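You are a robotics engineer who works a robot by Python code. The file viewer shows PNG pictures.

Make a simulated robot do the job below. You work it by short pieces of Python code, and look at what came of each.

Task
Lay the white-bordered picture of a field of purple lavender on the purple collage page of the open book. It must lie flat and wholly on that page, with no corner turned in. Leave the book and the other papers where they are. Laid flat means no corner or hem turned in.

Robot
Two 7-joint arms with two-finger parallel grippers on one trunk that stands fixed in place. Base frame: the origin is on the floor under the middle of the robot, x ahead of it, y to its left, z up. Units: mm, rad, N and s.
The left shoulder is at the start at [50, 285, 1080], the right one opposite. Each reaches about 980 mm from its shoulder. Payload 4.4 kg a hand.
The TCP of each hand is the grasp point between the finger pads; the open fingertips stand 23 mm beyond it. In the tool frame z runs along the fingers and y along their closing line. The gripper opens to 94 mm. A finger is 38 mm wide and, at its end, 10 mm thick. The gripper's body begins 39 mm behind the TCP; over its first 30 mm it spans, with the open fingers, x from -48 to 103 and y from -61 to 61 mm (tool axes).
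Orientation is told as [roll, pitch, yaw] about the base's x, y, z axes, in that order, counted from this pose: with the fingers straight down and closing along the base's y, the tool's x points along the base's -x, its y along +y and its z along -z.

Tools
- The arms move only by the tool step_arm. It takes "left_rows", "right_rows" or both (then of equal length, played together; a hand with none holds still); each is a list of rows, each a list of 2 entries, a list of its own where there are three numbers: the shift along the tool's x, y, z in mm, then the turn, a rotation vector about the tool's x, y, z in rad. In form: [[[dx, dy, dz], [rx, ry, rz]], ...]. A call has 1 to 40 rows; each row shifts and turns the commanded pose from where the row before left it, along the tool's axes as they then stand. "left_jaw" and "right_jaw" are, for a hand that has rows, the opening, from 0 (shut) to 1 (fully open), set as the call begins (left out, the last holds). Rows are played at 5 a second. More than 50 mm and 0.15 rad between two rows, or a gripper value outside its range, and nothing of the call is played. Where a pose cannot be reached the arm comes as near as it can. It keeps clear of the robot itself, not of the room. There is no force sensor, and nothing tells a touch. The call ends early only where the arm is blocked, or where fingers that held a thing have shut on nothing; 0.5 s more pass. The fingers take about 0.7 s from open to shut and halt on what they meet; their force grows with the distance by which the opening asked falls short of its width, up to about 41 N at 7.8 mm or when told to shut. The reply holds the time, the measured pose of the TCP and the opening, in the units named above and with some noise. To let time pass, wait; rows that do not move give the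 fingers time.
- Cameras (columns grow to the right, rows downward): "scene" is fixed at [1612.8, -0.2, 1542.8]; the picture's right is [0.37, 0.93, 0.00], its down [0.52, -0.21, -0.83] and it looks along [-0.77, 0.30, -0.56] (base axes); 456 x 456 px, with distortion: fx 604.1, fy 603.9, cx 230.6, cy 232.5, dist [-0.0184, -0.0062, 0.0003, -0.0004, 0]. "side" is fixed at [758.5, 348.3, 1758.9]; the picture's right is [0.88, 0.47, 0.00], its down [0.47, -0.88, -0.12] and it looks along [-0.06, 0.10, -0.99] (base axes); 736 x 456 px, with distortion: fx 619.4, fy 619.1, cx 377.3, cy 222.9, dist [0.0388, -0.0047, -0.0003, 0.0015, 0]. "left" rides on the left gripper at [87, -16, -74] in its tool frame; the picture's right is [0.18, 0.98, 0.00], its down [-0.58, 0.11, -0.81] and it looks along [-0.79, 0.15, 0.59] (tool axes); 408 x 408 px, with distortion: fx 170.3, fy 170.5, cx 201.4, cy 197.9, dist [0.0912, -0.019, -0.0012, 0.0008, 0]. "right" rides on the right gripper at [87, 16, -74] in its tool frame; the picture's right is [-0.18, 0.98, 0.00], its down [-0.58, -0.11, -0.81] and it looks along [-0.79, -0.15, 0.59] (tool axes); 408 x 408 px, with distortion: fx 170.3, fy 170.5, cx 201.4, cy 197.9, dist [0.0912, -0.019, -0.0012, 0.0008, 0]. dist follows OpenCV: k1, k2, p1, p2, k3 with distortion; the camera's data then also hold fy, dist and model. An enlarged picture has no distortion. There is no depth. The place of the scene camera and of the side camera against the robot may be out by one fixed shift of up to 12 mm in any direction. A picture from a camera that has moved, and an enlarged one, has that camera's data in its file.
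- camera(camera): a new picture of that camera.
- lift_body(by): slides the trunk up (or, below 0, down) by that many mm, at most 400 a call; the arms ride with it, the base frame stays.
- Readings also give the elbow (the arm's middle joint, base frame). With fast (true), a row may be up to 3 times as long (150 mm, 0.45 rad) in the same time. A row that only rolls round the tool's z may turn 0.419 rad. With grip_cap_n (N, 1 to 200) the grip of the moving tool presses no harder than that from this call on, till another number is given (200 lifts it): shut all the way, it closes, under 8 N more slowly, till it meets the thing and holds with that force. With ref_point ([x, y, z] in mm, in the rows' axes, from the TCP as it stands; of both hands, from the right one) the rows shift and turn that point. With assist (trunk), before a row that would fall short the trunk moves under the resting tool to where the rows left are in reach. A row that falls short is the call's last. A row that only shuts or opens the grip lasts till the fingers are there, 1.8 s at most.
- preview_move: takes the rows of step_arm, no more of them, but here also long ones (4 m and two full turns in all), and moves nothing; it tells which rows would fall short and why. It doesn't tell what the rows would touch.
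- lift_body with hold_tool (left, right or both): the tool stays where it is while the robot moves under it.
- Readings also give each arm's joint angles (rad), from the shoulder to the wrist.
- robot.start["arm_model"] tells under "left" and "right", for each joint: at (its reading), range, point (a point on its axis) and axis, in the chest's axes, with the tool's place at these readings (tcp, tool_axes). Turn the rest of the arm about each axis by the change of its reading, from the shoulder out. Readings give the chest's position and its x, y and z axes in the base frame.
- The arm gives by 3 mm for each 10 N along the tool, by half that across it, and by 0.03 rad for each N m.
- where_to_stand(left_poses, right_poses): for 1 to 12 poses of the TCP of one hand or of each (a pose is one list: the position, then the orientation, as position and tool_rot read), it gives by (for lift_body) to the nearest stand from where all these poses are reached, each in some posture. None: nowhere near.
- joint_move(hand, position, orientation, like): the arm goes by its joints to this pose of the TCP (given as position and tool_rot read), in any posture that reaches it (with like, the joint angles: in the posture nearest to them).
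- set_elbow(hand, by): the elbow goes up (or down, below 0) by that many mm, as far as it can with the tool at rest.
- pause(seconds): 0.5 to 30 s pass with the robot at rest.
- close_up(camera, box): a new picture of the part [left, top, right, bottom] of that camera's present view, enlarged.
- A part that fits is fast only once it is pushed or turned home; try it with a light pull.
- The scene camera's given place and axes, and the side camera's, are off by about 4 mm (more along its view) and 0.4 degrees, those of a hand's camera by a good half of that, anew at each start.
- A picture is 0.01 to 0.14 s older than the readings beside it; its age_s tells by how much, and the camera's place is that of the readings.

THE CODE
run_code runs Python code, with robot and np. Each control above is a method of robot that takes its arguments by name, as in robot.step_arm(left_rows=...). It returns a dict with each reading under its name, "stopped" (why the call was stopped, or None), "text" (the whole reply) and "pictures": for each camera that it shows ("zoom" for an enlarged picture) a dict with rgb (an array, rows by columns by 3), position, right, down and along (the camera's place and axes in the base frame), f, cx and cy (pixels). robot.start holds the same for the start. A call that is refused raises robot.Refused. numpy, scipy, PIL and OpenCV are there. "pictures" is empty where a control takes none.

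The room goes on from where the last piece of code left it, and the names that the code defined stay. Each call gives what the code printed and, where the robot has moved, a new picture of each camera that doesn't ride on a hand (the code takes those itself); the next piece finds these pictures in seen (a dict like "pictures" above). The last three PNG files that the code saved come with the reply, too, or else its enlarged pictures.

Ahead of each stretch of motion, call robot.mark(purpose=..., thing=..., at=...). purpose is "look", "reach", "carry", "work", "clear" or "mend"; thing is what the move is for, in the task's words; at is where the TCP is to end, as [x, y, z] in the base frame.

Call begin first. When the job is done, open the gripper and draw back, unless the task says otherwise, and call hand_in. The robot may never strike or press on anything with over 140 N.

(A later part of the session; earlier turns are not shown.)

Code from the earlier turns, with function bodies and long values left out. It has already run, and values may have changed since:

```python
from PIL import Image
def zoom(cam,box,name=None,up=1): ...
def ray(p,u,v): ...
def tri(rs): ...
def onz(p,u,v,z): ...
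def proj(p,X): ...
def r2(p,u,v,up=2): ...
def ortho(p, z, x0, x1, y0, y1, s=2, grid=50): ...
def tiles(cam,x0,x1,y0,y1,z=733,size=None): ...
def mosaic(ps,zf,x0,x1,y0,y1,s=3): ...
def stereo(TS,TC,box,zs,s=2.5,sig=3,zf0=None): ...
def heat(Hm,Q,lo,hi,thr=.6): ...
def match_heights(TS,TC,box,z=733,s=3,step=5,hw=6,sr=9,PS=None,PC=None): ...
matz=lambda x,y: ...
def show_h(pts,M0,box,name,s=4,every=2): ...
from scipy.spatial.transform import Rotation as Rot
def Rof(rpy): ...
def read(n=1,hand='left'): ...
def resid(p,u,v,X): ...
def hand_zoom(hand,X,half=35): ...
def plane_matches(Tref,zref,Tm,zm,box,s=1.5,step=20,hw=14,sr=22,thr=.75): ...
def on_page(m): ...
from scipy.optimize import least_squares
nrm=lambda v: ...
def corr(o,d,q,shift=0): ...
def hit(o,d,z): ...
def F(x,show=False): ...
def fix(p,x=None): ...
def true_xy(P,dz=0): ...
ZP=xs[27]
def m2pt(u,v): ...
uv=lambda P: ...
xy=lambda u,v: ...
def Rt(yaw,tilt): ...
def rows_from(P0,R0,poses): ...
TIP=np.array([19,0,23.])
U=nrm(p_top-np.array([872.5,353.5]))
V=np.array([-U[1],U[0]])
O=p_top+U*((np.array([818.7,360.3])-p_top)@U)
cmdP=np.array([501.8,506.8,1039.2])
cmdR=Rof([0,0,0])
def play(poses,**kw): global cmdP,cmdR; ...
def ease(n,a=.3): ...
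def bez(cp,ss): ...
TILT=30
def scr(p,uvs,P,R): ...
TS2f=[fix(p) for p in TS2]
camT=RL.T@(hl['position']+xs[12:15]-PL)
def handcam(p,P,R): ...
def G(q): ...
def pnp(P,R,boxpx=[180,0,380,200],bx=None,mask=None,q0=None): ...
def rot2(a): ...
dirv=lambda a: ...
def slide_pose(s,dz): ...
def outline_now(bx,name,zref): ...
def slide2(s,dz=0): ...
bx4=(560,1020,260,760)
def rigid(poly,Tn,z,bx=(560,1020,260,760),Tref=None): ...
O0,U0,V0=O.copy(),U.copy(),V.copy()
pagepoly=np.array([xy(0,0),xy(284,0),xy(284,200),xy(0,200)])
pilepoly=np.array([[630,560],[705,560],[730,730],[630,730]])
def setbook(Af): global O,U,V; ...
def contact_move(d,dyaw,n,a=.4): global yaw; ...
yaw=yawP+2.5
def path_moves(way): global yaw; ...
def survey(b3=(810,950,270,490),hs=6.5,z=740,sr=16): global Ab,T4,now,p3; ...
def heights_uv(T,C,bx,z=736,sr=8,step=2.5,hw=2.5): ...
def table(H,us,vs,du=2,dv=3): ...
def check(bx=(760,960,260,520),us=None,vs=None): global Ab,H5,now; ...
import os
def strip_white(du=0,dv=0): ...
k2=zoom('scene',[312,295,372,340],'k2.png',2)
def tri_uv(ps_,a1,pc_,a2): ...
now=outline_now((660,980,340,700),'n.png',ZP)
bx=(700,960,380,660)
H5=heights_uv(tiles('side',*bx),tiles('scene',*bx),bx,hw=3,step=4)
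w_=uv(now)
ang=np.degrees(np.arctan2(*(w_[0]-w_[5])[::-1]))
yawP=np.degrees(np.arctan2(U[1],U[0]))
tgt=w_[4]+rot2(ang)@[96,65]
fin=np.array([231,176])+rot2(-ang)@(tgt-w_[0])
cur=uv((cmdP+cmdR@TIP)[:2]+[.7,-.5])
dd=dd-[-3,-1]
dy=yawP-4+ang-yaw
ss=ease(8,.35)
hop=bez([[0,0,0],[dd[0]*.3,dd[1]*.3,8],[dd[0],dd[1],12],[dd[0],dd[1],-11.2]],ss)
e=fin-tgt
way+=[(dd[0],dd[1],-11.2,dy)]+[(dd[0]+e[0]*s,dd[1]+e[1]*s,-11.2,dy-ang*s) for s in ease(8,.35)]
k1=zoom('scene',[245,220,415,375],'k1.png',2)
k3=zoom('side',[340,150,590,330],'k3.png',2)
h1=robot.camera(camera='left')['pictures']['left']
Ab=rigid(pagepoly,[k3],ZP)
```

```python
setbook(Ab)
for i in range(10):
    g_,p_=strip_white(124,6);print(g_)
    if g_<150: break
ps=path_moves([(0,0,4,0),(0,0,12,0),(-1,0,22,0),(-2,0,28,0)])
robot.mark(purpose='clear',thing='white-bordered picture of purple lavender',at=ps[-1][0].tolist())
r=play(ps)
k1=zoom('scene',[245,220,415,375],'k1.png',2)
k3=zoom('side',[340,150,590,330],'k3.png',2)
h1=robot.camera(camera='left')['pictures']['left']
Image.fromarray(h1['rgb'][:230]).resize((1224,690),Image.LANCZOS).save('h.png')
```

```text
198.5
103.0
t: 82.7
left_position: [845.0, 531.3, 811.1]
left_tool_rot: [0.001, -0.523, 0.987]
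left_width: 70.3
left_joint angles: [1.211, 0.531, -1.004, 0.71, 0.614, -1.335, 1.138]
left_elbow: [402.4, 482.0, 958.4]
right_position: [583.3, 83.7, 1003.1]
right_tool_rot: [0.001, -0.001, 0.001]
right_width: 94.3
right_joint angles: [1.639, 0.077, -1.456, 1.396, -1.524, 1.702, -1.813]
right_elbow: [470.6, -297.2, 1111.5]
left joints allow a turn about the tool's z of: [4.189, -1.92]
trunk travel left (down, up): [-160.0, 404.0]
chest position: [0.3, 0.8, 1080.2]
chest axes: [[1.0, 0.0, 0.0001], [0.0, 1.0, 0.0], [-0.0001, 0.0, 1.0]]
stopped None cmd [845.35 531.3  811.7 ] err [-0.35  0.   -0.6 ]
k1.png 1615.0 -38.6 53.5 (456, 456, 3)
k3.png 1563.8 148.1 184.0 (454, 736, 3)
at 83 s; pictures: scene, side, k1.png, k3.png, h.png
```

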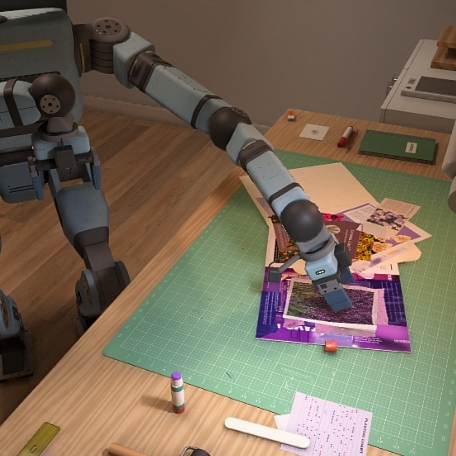

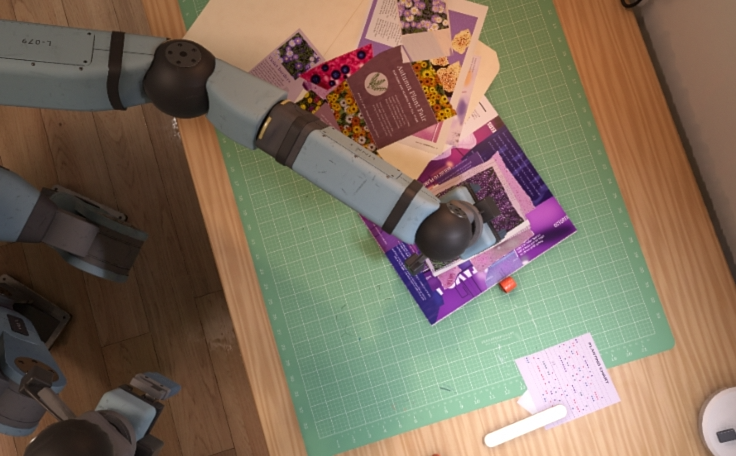

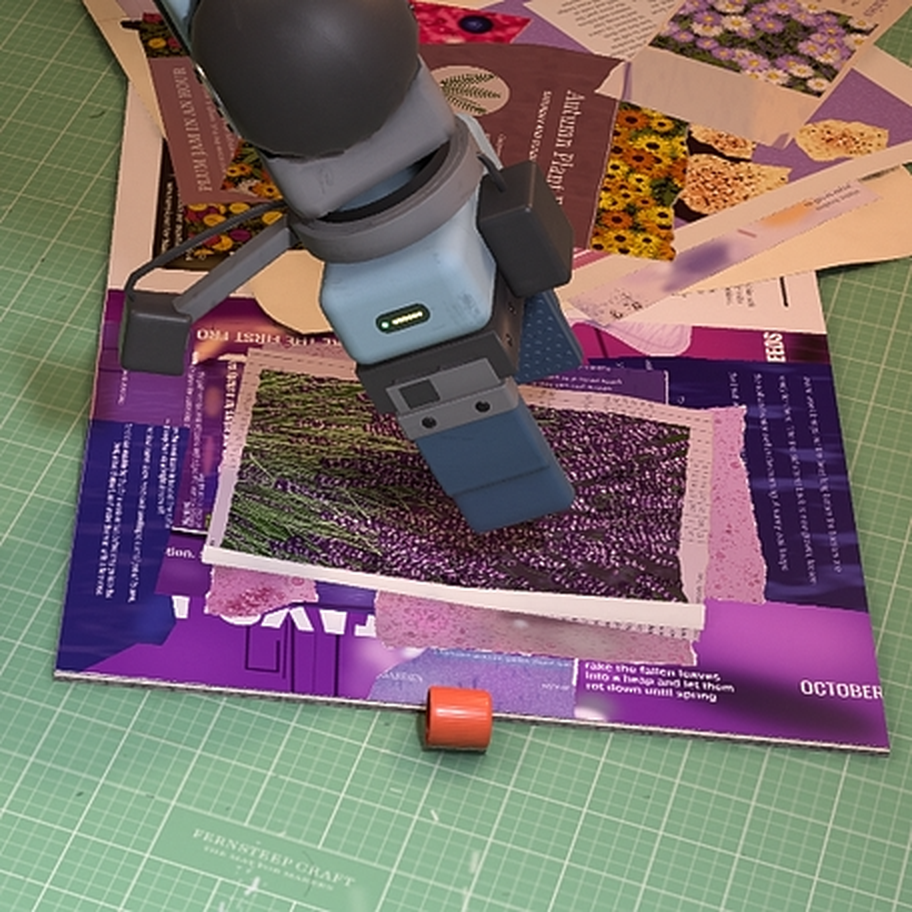

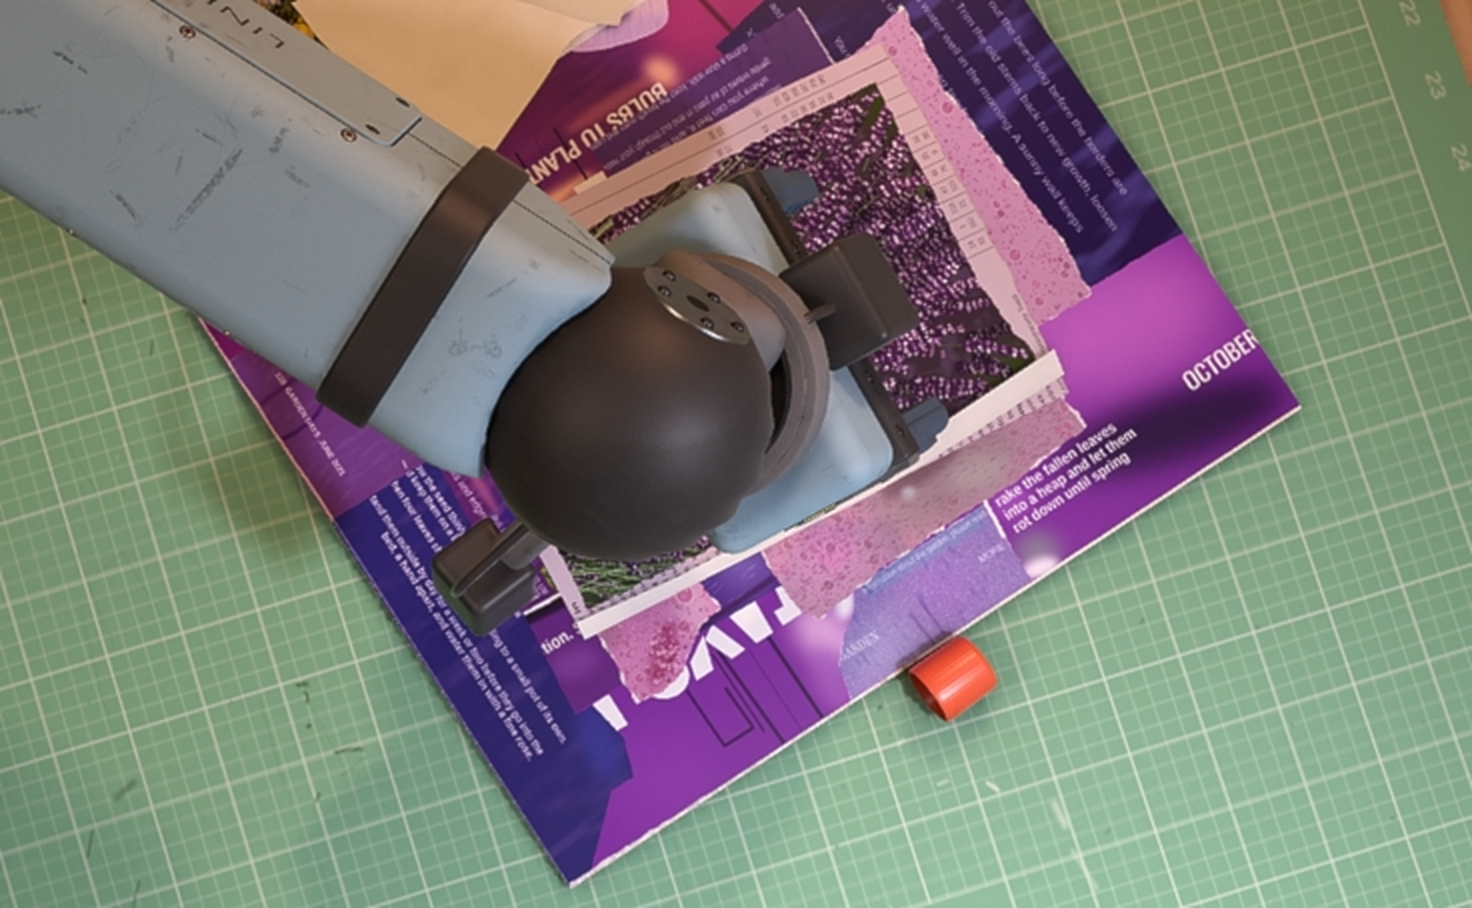

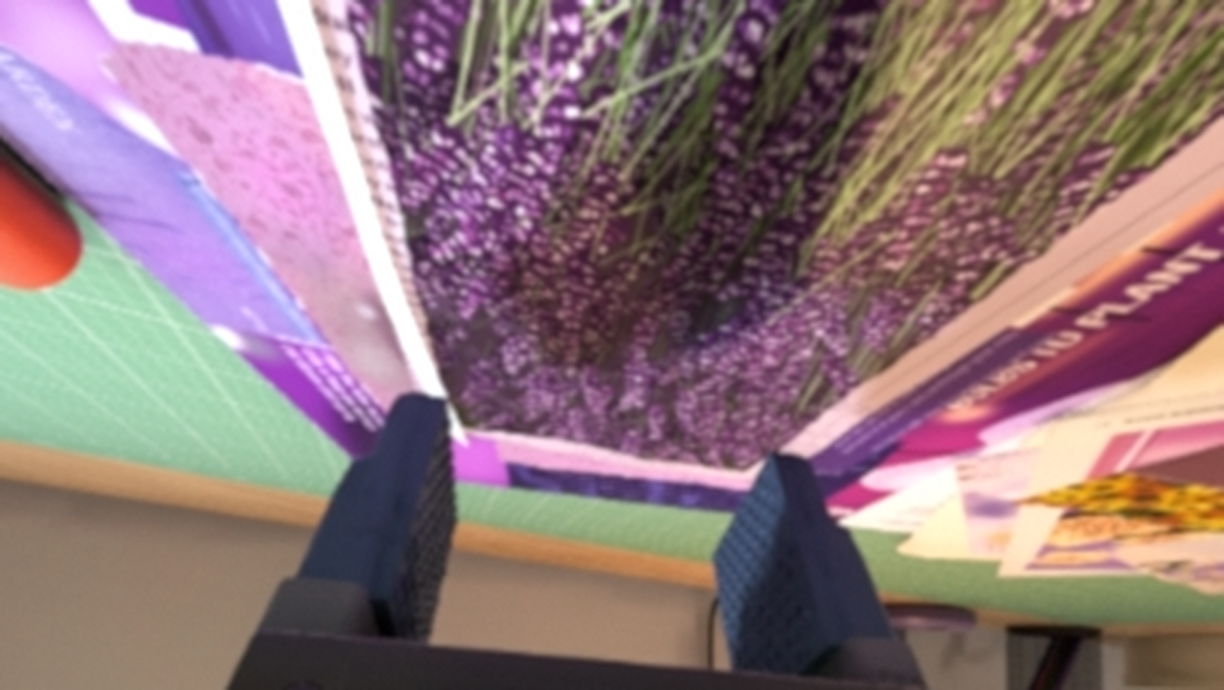

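```python
T4=tiles('side',*bx4);Ab=rigid(pagepoly,T4,ZP);setbook(Ab)
now=outline_now((660,1000,340,700),'n.png',ZP);os.remove('n.png')
w_=uv(now);ang=np.degrees(np.arctan2(*(w_[0]-w_[5])[::-1]));yawP=np.degrees(np.arctan2(U[1],U[0]))
seamC=w_[4]+rot2(ang)@[0,7.2];e1=nrm(w_[1]-seamC);e2=np.array([-e1[1],e1[0]]);sa=np.degrees(np.arctan2(e1[1],e1[0]))
hinge=seamC+38*e1;print(ang,sa,hinge)
W=24
tgt=hinge+e2*(10.5-W/2)
cur=uv((cmdP+cmdR@TIP)[:2]+[.7,-.5]);dd=tgt-cur;dz=ZP+3.5-(cmdP+cmdR@TIP)[2];dy=yawP+sa-yaw
ss=ease(8,.35)
hop=bez([[0,0,0],[dd[0]*.9,dd[1]*.9,-2],[dd[0],dd[1],dz+14],[dd[0],dd[1],dz]],ss)
yaw_=yaw
ps=path_moves([(a_,b_,c_,dy*s) for (a_,b_,c_),s in zip(hop,ss)])
pv=robot.preview_move(left_rows=rows_from(cmdP,cmdR,ps+[(ps[-1][0]+np.r_[-22*V,2],ps[-1][1])]))['text'];print(pv)
if 'every row' in pv:
    robot.mark(purpose='mend',thing='turned-in hem of the lavender picture',at=ps[-1][0].tolist())
    r=play(ps,left_jaw=W/94)
    h1=robot.camera(camera='left')['pictures']['left']
    Image.fromarray(h1['rgb'][:230]).resize((1224,690),Image.LANCZOS).save('h.png')
    hz=zoom('left',[165,100,255,190],'hz.png',2)
    k1=zoom('scene',[270,275,350,355],'k1.png',2)
else: yaw=yaw_
```

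```text
n 424 turn 1.34 shift [[4.7, 12.5], [-1.1, 15.7], [-3.4, 11.7], [2.4, 8.4]]
n 970 turn 7.536554721684016 scale 1.002820661774396
[[237.7, 173.8], [223.7, 44.6], [224.1, 36.9], [222.6, 28.0], [46.2, 57.1], [58.3, 192.0]]
-5.775546035759412 -6.323227732546713 [84.64 60.04]
every row is in reach
t: 84.6
left_position: [858.0, 454.0, 788.0]
left_tool_rot: [0.002, -0.526, 0.954]
left_width: 23.8
left_joint angles: [1.203, 0.433, -1.045, 0.703, 0.593, -1.337, 1.213]
left_elbow: [418.1, 445.9, 948.0]
right_position: [583.3, 83.7, 1003.0]
right_tool_rot: [0.001, -0.001, 0.001]
right_width: 94.3
right_joint angles: [1.639, 0.077, -1.456, 1.398, -1.525, 1.702, -1.813]
right_elbow: [469.4, -296.8, 1111.5]
left joints allow a turn about the tool's z of: [4.363, -1.92]
trunk travel left (down, up): [-160.0, 404.0]
chest position: [0.3, 0.9, 1080.7]
chest axes: [[1.0, 0.0, 0.0001], [0.0, 1.0, -0.0001], [-0.0001, 0.0001, 1.0]]
stopped None cmd [858.54 454.32 788.8 ] err [-0.54 -0.32 -0.8 ]
hz.png 777.4 165.6 438.7 (408, 408, 3)
k1.png 3435.3 -224.3 -241.7 (456, 456, 3)
at 85 s; pictures: scene, side, h.png, hz.png, k1.png
```

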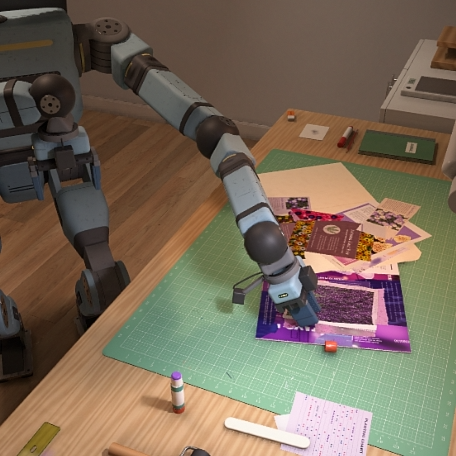

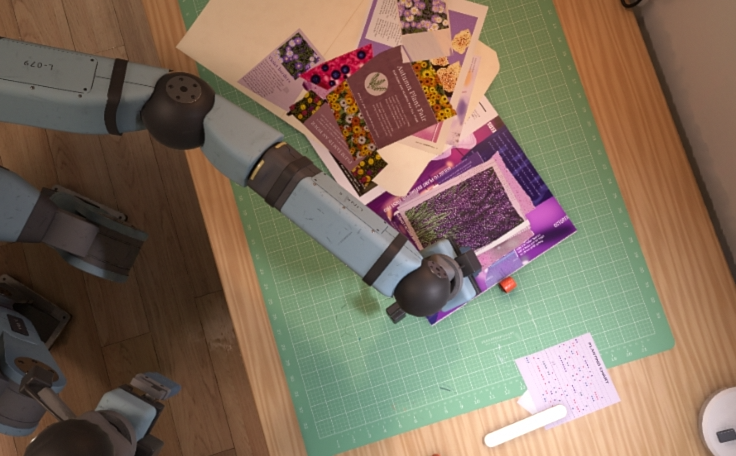

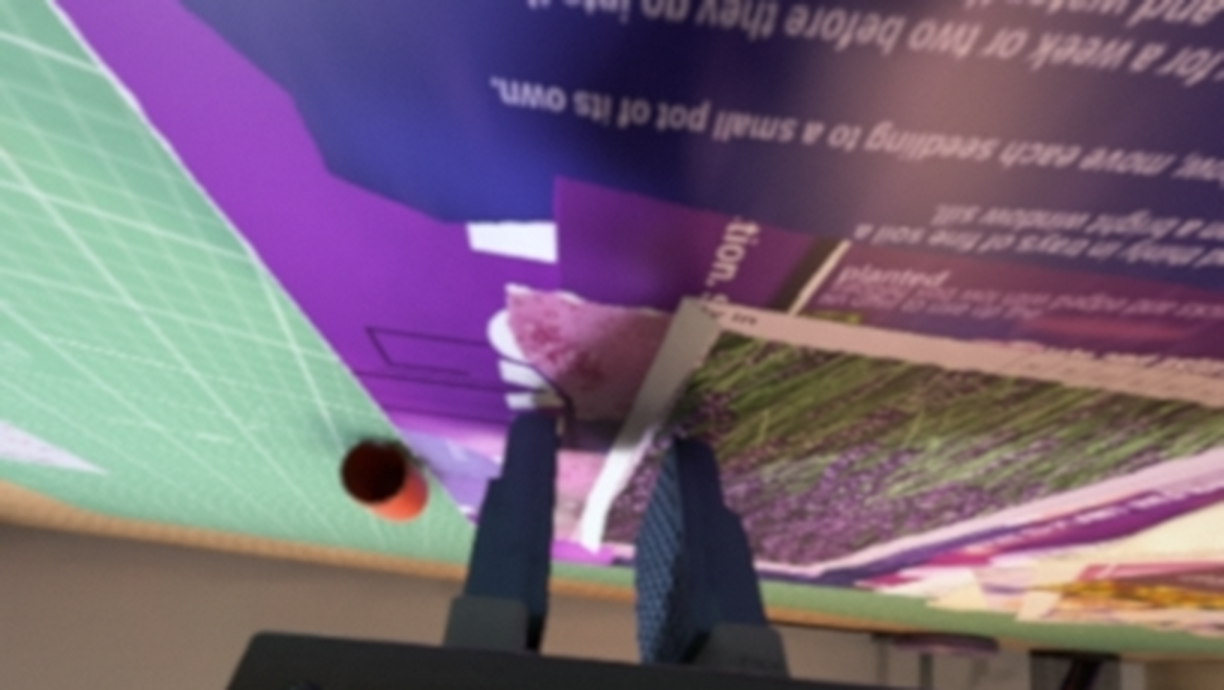

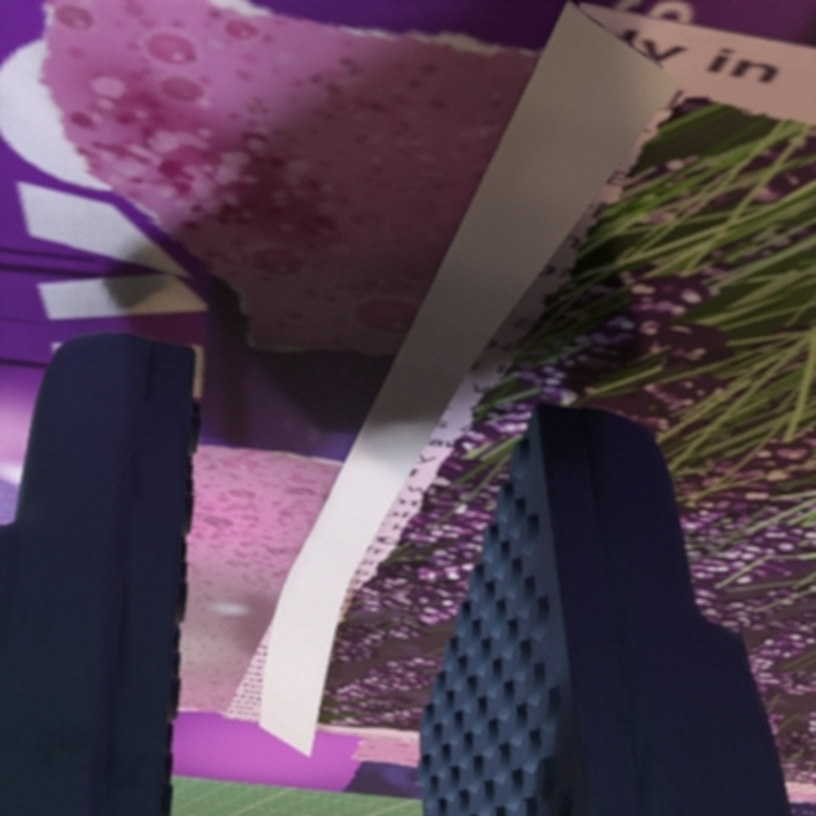

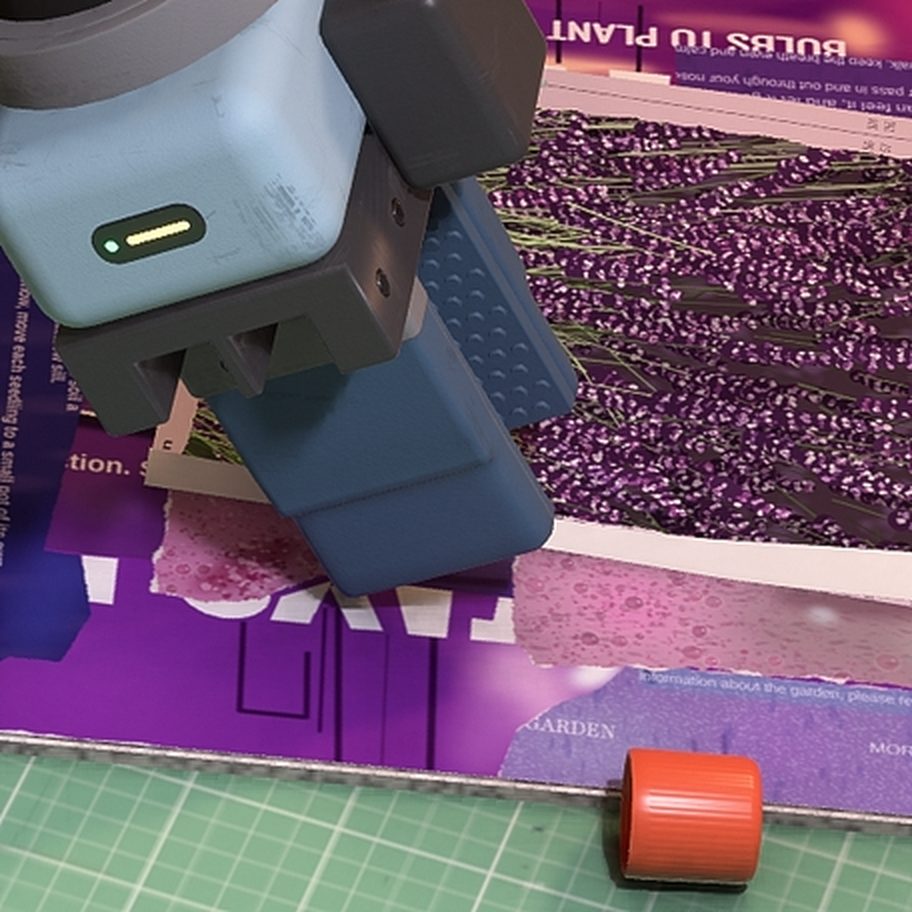

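```python
def pnp2():
    z=robot.close_up(camera='left',box=[90,0,330,150])['pictures']['zoom']
    f=handcam(z,cmdP+[.7,-.5,1.2],cmdR)
    a_=np.arctan2(Ab[1,0],Ab[0,0]);Rb=Rot.from_rotvec([0,0,a_]);T=[]
    for p in TS2f:
        p=dict(p);p['position']=Rb.apply(p['position']-np.r_[O0,0])+np.r_[O,0]
        for k in('right','down','along'):p[k]=Rb.apply(p[k])
        T.append(p)
    m=plane_matches(T,ZP,[f],ZP,(760,930,340,480),s=3,step=4,hw=5,sr=6,thr=.7)
    w=uv(m[:,:2]);m=m[(w[:,0]>8)&(w[:,1]>8)&((w[:,0]<40)|(w[:,1]<52))]
    def G(q): return np.r_[((hit(*corr(f['position'],nrm(m[:,3:]-f['position']),q),ZP)-m[:,:3])[:,:2]).ravel()/.2,q[3:]/5]
    s=least_squares(G,np.zeros(6),loss='soft_l1');s=least_squares(G,s.x,loss='cauchy')
    tip=f['position']+s.x[:3]+Rot.from_rotvec(s.x[3:]/1000).apply(cmdR@(TIP-camT))
    print('n',len(m),'res',round(np.median(np.abs(s.fun))*.2,2),'rot',s.x[3:],'tip-cmd',tip-(cmdP+cmdR@TIP),'gap',round(tip[2]-ZP,2),'pad from seam',(uv(tip)-hinge)@e2+W/2)
    return tip
tip=pnp2()
```

```text
n 209 res 0.07 rot [4.16 3.59 6.54] tip-cmd [ 1.51 -1.59 -0.04] gap 3.46 pad from seam 9.203819433715465
at 85 s; pictures: 656_zoom.png
```

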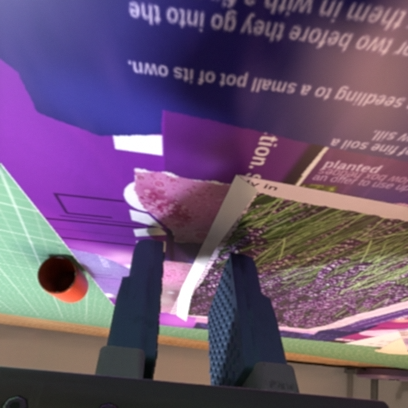

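```python
prof=[(.2,-1.2),(1.2,-1.9),(3,-1.9),(4.8,-1.8),(6.2,-1.1),(7.5,.1),(9,1.1),(11.5,1.8),(14.5,1.9),(17.5,2),(19.5,3.5)]
ps=path_moves([(-e2[0]*s,-e2[1]*s,z_,0) for s,z_ in prof])
robot.mark(purpose='mend',thing='turned-in hem of the lavender picture',at=ps[-1][0].tolist())
r=play(ps)
hz=zoom('left',[165,100,275,210],'hz.png',2)
k1=zoom('scene',[245,220,415,375],'k1.png',2)
k3=zoom('side',[340,150,590,330],'k3.png',2)
```

```text
t: 87.0
left_position: [873.7, 441.0, 792.3]
left_tool_rot: [0.002, -0.526, 0.953]
left_width: 23.8
left_joint angles: [1.237, 0.365, -1.044, 0.588, 0.585, -1.306, 1.185]
left_elbow: [428.7, 419.7, 959.8]
right_position: [583.4, 83.6, 1002.9]
right_tool_rot: [0.001, -0.001, 0.001]
right_width: 94.3
right_joint angles: [1.639, 0.077, -1.456, 1.396, -1.525, 1.702, -1.813]
right_elbow: [469.4, -296.8, 1111.5]
left joints allow a turn about the tool's z of: [4.189, -1.92]
trunk travel left (down, up): [-160.0, 404.0]
chest position: [0.4, 0.7, 1080.7]
chest axes: [[1.0, 0.0, 0.0001], [0.0, 1.0, 0.0001], [-0.0001, -0.0001, 1.0]]
stopped None cmd [874.41 443.   792.3 ] err [-0.71 -2.    0.  ]
hz.png 639.4 136.2 359.6 (408, 408, 3)
k1.png 1615.0 -38.6 53.5 (456, 456, 3)
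k3.png 1563.8 148.1 184.0 (454, 736, 3)
at 87 s; pictures: scene, side, hz.png, k1.png, k3.png
```

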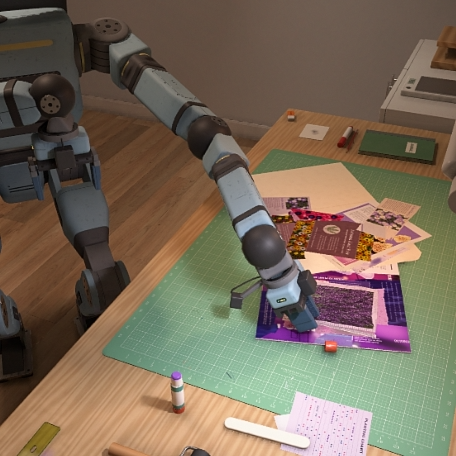

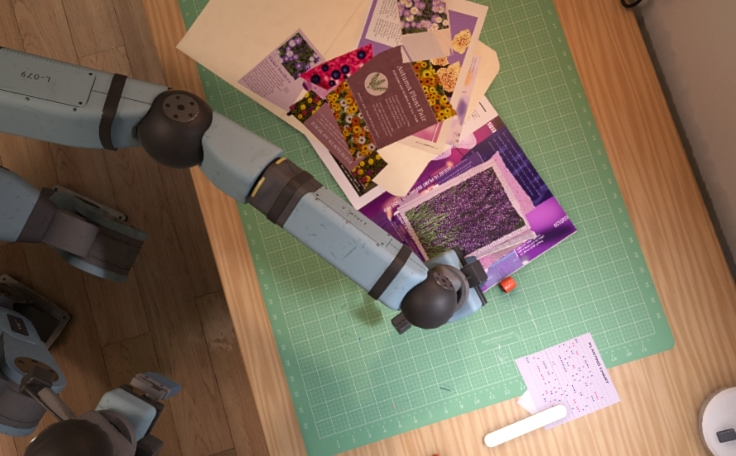

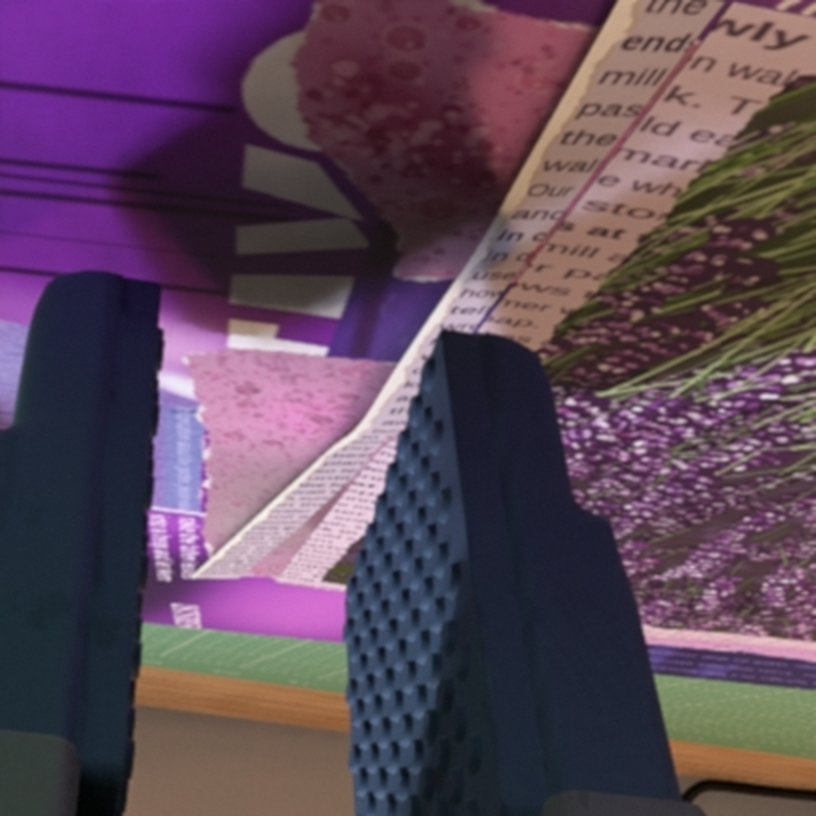

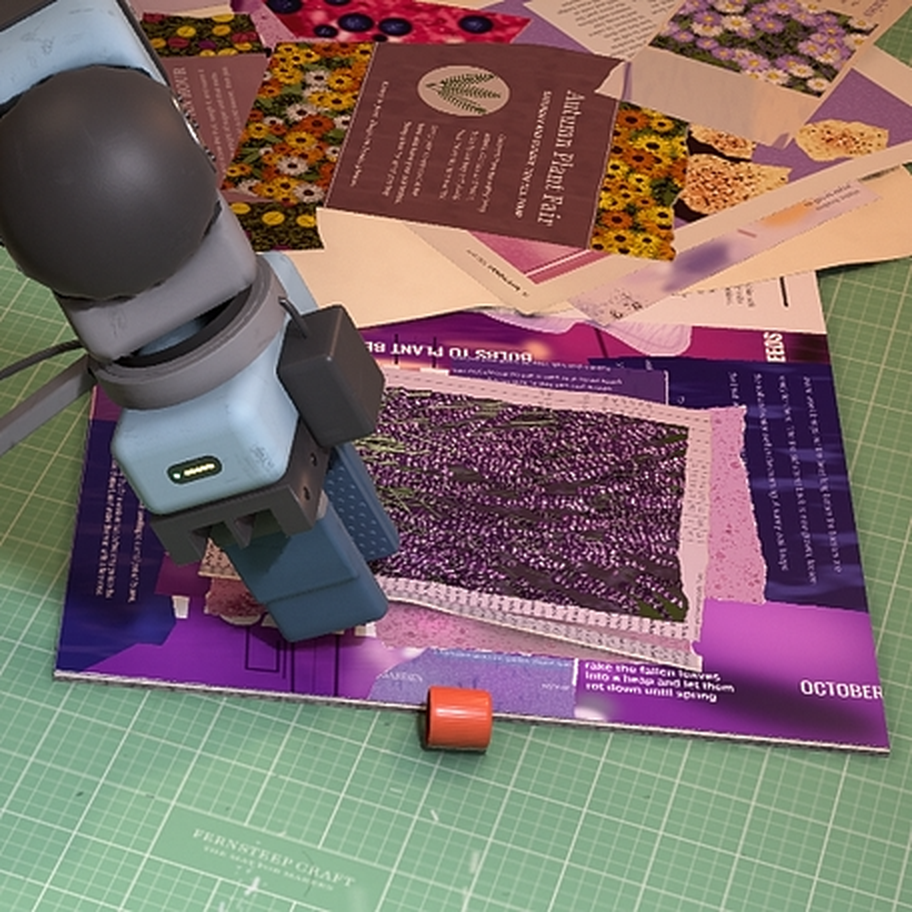

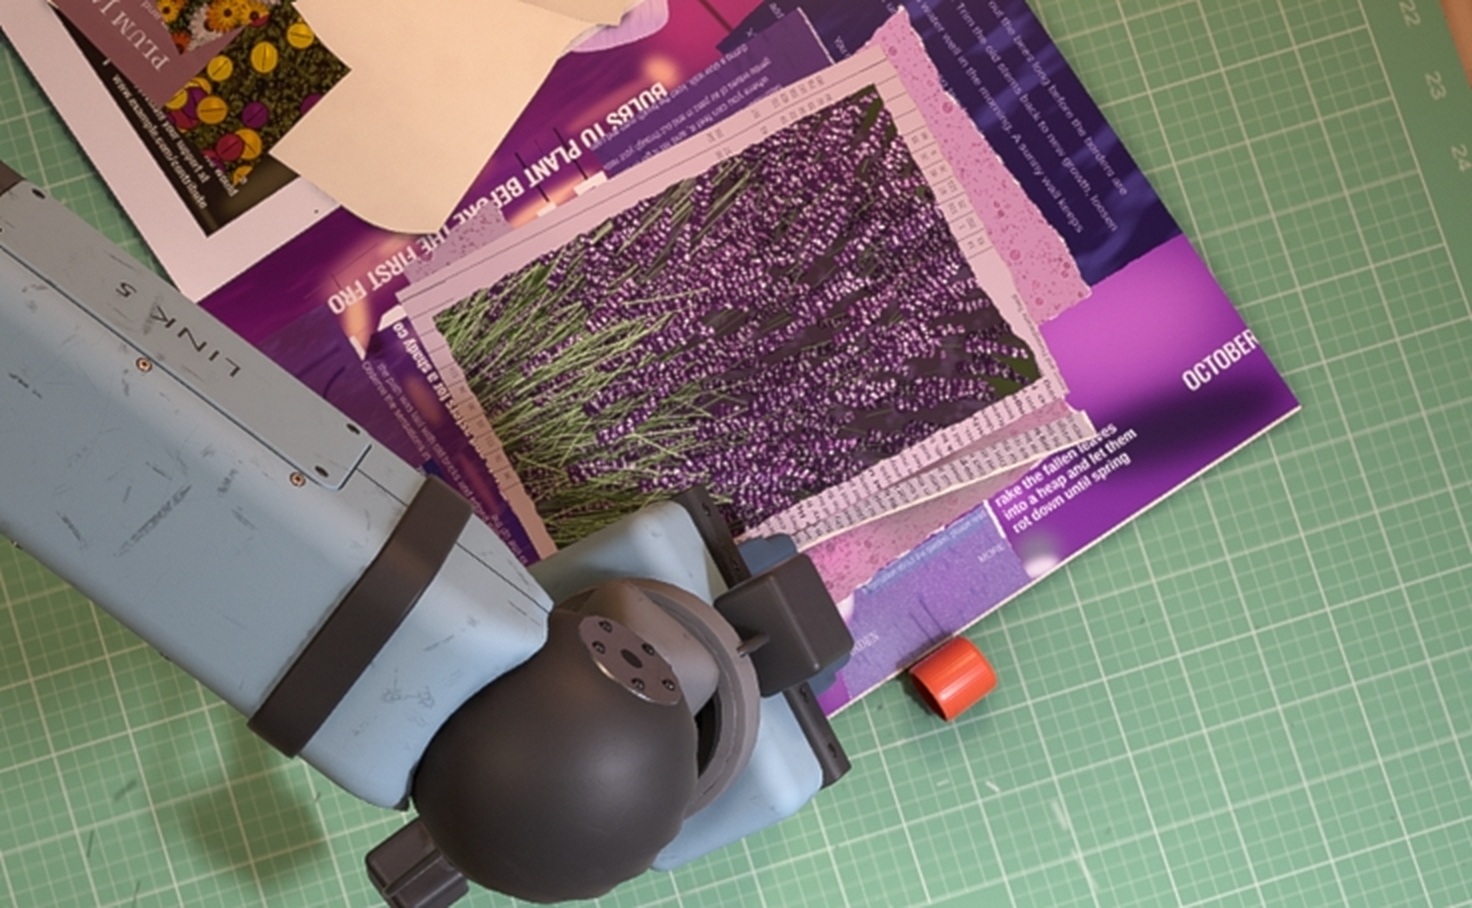

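```python
T4=tiles('side',*bx4);Ab=rigid(pagepoly,T4,ZP);setbook(Ab)
tgt=np.array([20,90.]);Pn=xy(*tgt);P_orig=O0+tgt[0]*U0+tgt[1]*V0
e=np.array([(P_orig-Pn)@U,(P_orig-Pn)@V]);print(e)
cur=uv((cmdP+cmdR@TIP)[:2]+[1.2,-1.2]);dd=tgt-cur;dz=ZP-2.5-(cmdP+cmdR@TIP)[2]
hop=bez([[0,0,0],[dd[0]*.15,dd[1]*.15,16],[dd[0],dd[1],16],[dd[0],dd[1],dz]],ease(9,.35));print(hop)
way=[(a_,b_,c_,0) for a_,b_,c_ in hop]+[(dd[0]+e[0]*s,dd[1]+e[1]*s,dz,-1.3*s) for s in ease(6,.4)]
ps=path_moves(way)
robot.mark(purpose='mend',thing='open book',at=ps[-1][0].tolist())
r=play(ps)
k1=zoom('scene',[235,220,415,375],'k1.png',2)
k3=zoom('side',[330,100,590,330],'k3.png',2)
Ab=rigid(pagepoly,[k3],ZP)
```

```text
n 289 turn 1.35 shift [[4.7, 12.5], [-1.1, 15.7], [-3.4, 11.6], [2.4, 8.4]]
[-11.08  -2.45]
[[ -1.82   1.51   2.4 ]
 [ -8.07   6.72   6.75]
 [-17.69  14.73   9.87]
 [-28.21  23.49  11.01]
 [-38.76  32.28  10.29]
 [-49.08  40.87   7.39]
 [-57.79  48.13   1.42]
 [-61.64  51.33  -6.19]
 [-61.96  51.59  -9.5 ]]
t: 90.2
left_position: [795.5, 403.6, 784.5]
left_tool_rot: [0.0, -0.527, 0.933]
left_width: 23.9
left_joint angles: [1.087, 0.56, -1.047, 1.119, 0.579, -1.503, 1.384]
left_elbow: [373.9, 492.6, 918.8]
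right_position: [583.0, 83.6, 1003.2]
right_tool_rot: [0.001, -0.001, 0.001]
right_width: 94.3
right_joint angles: [1.639, 0.077, -1.456, 1.396, -1.524, 1.702, -1.813]
right_elbow: [468.2, -293.7, 1109.0]
left joints allow a turn about the tool's z of: [4.538, -2.443]
trunk travel left (down, up): [-160.0, 404.0]
chest position: [-0.1, 0.7, 1080.1]
chest axes: [[1.0, 0.0, 0.0006], [0.0, 1.0, 0.0001], [-0.0006, -0.0001, 1.0]]
stopped None cmd [795.99 403.11 782.8 ] err [-0.49  0.49  1.7 ]
k1.png 1525.4 -11.2 63.2 (456, 456, 3)
k3.png 1224.6 205.7 242.6 (454, 736, 3)
n 90 turn 0.96 shift [[2.8, 9.6], [-1.3, 12.0], [-3.0, 9.1], [1.2, 6.7]]
at 90 s; pictures: scene, side, k1.png, k3.png
```

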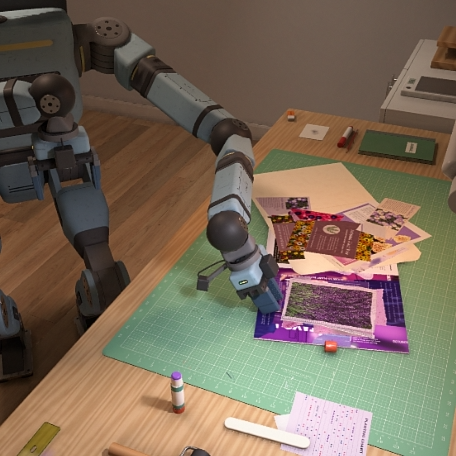

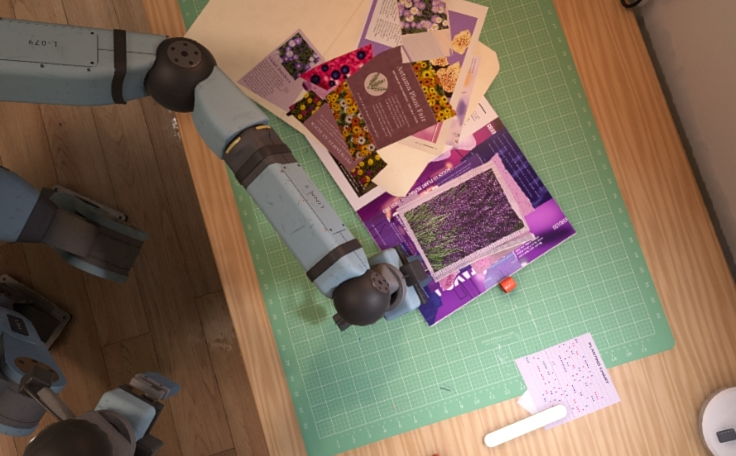

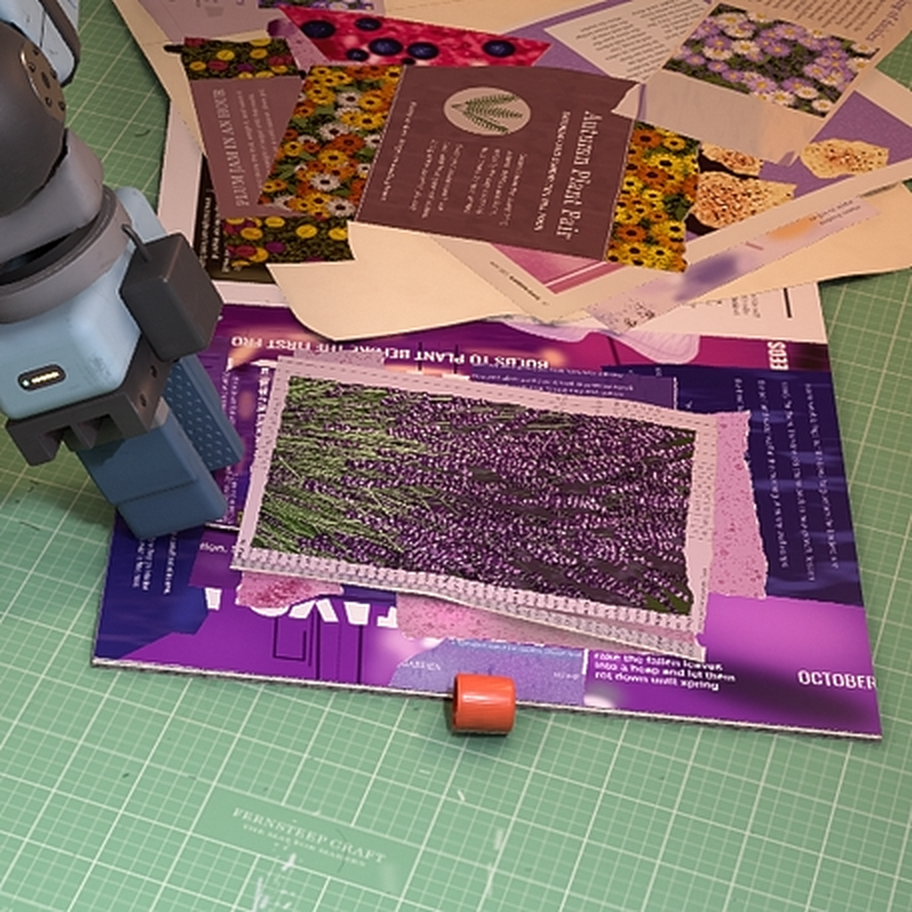

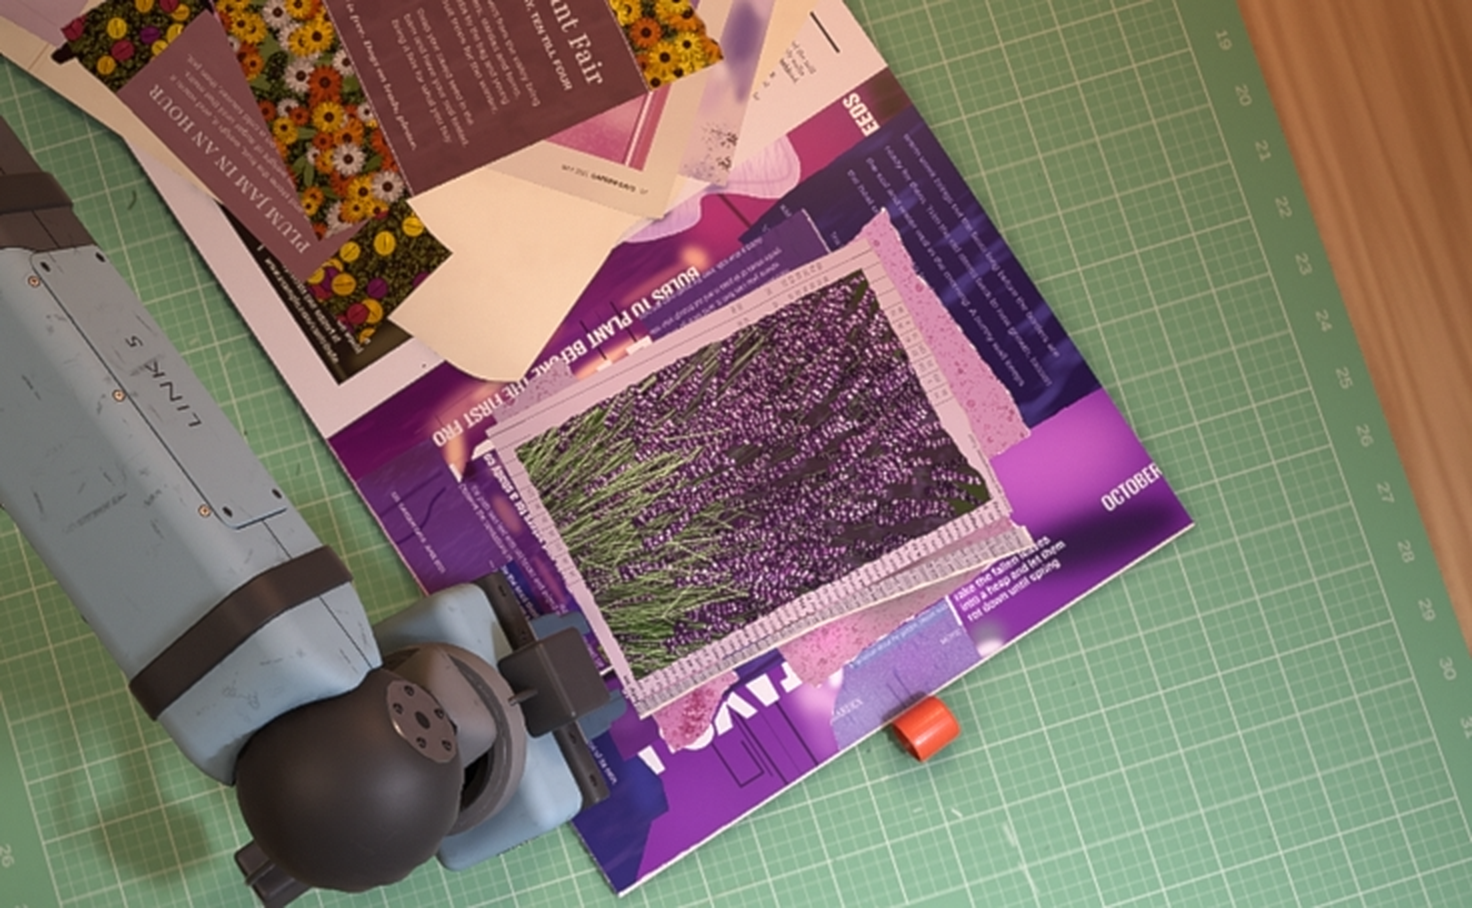

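```python
setbook(Ab)
tgt=np.array([12,88.]);Pn=xy(*tgt);P_orig=O0+tgt[0]*U0+tgt[1]*V0
e=np.array([(P_orig-Pn)@U,(P_orig-Pn)@V]);print(e)
ps=path_moves([(0,0,-1.5,0),(0,0,-2.2,0)]+[(e[0]*s,e[1]*s,-2.2,-.9*s) for s in ease(5,.4)])
robot.mark(purpose='mend',thing='open book',at=ps[-1][0].tolist())
r=play(ps)
k1=zoom('scene',[235,220,415,375],'k1.png',2)
k3=zoom('side',[330,100,590,330],'k3.png',2)
Ab=rigid(pagepoly,[k3],ZP);Ap=rigid(pilepoly,[k3],ZP)
```

```text
[-8.29 -2.49]
t: 91.9
left_position: [793.7, 395.5, 785.3]
left_tool_rot: [0.002, -0.529, 0.911]
left_width: 23.7
left_joint angles: [1.084, 0.557, -1.047, 1.134, 0.578, -1.508, 1.379]
left_elbow: [376.1, 491.7, 918.6]
right_position: [582.5, 83.5, 1003.5]
right_tool_rot: [0.001, -0.003, 0.001]
right_width: 94.3
right_joint angles: [1.639, 0.077, -1.456, 1.396, -1.524, 1.702, -1.813]
right_elbow: [468.2, -293.7, 1109.0]
left joints allow a turn about the tool's z of: [4.538, -2.443]
trunk travel left (down, up): [-160.0, 404.0]
chest position: [-0.8, -0.7, 1081.5]
chest axes: [[1.0, 0.0, 0.0012], [0.0, 1.0, 0.0003], [-0.0012, -0.0003, 1.0]]
stopped None cmd [794.13 394.62 780.6 ] err [-0.43  0.88  4.7 ]
k1.png 1525.4 -11.2 63.2 (456, 456, 3)
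k3.png 1224.6 205.7 242.6 (454, 736, 3)
n 87 turn -0.11 shift [[-0.2, 1.9], [0.3, 1.5], [0.5, 1.8], [0.1, 2.2]]
n 16 turn 0.33 shift [[0.4, 2.5], [0.3, 3.0], [-0.8, 2.8], [-0.6, 2.2]]
at 92 s; pictures: scene, side, k1.png, k3.png
```

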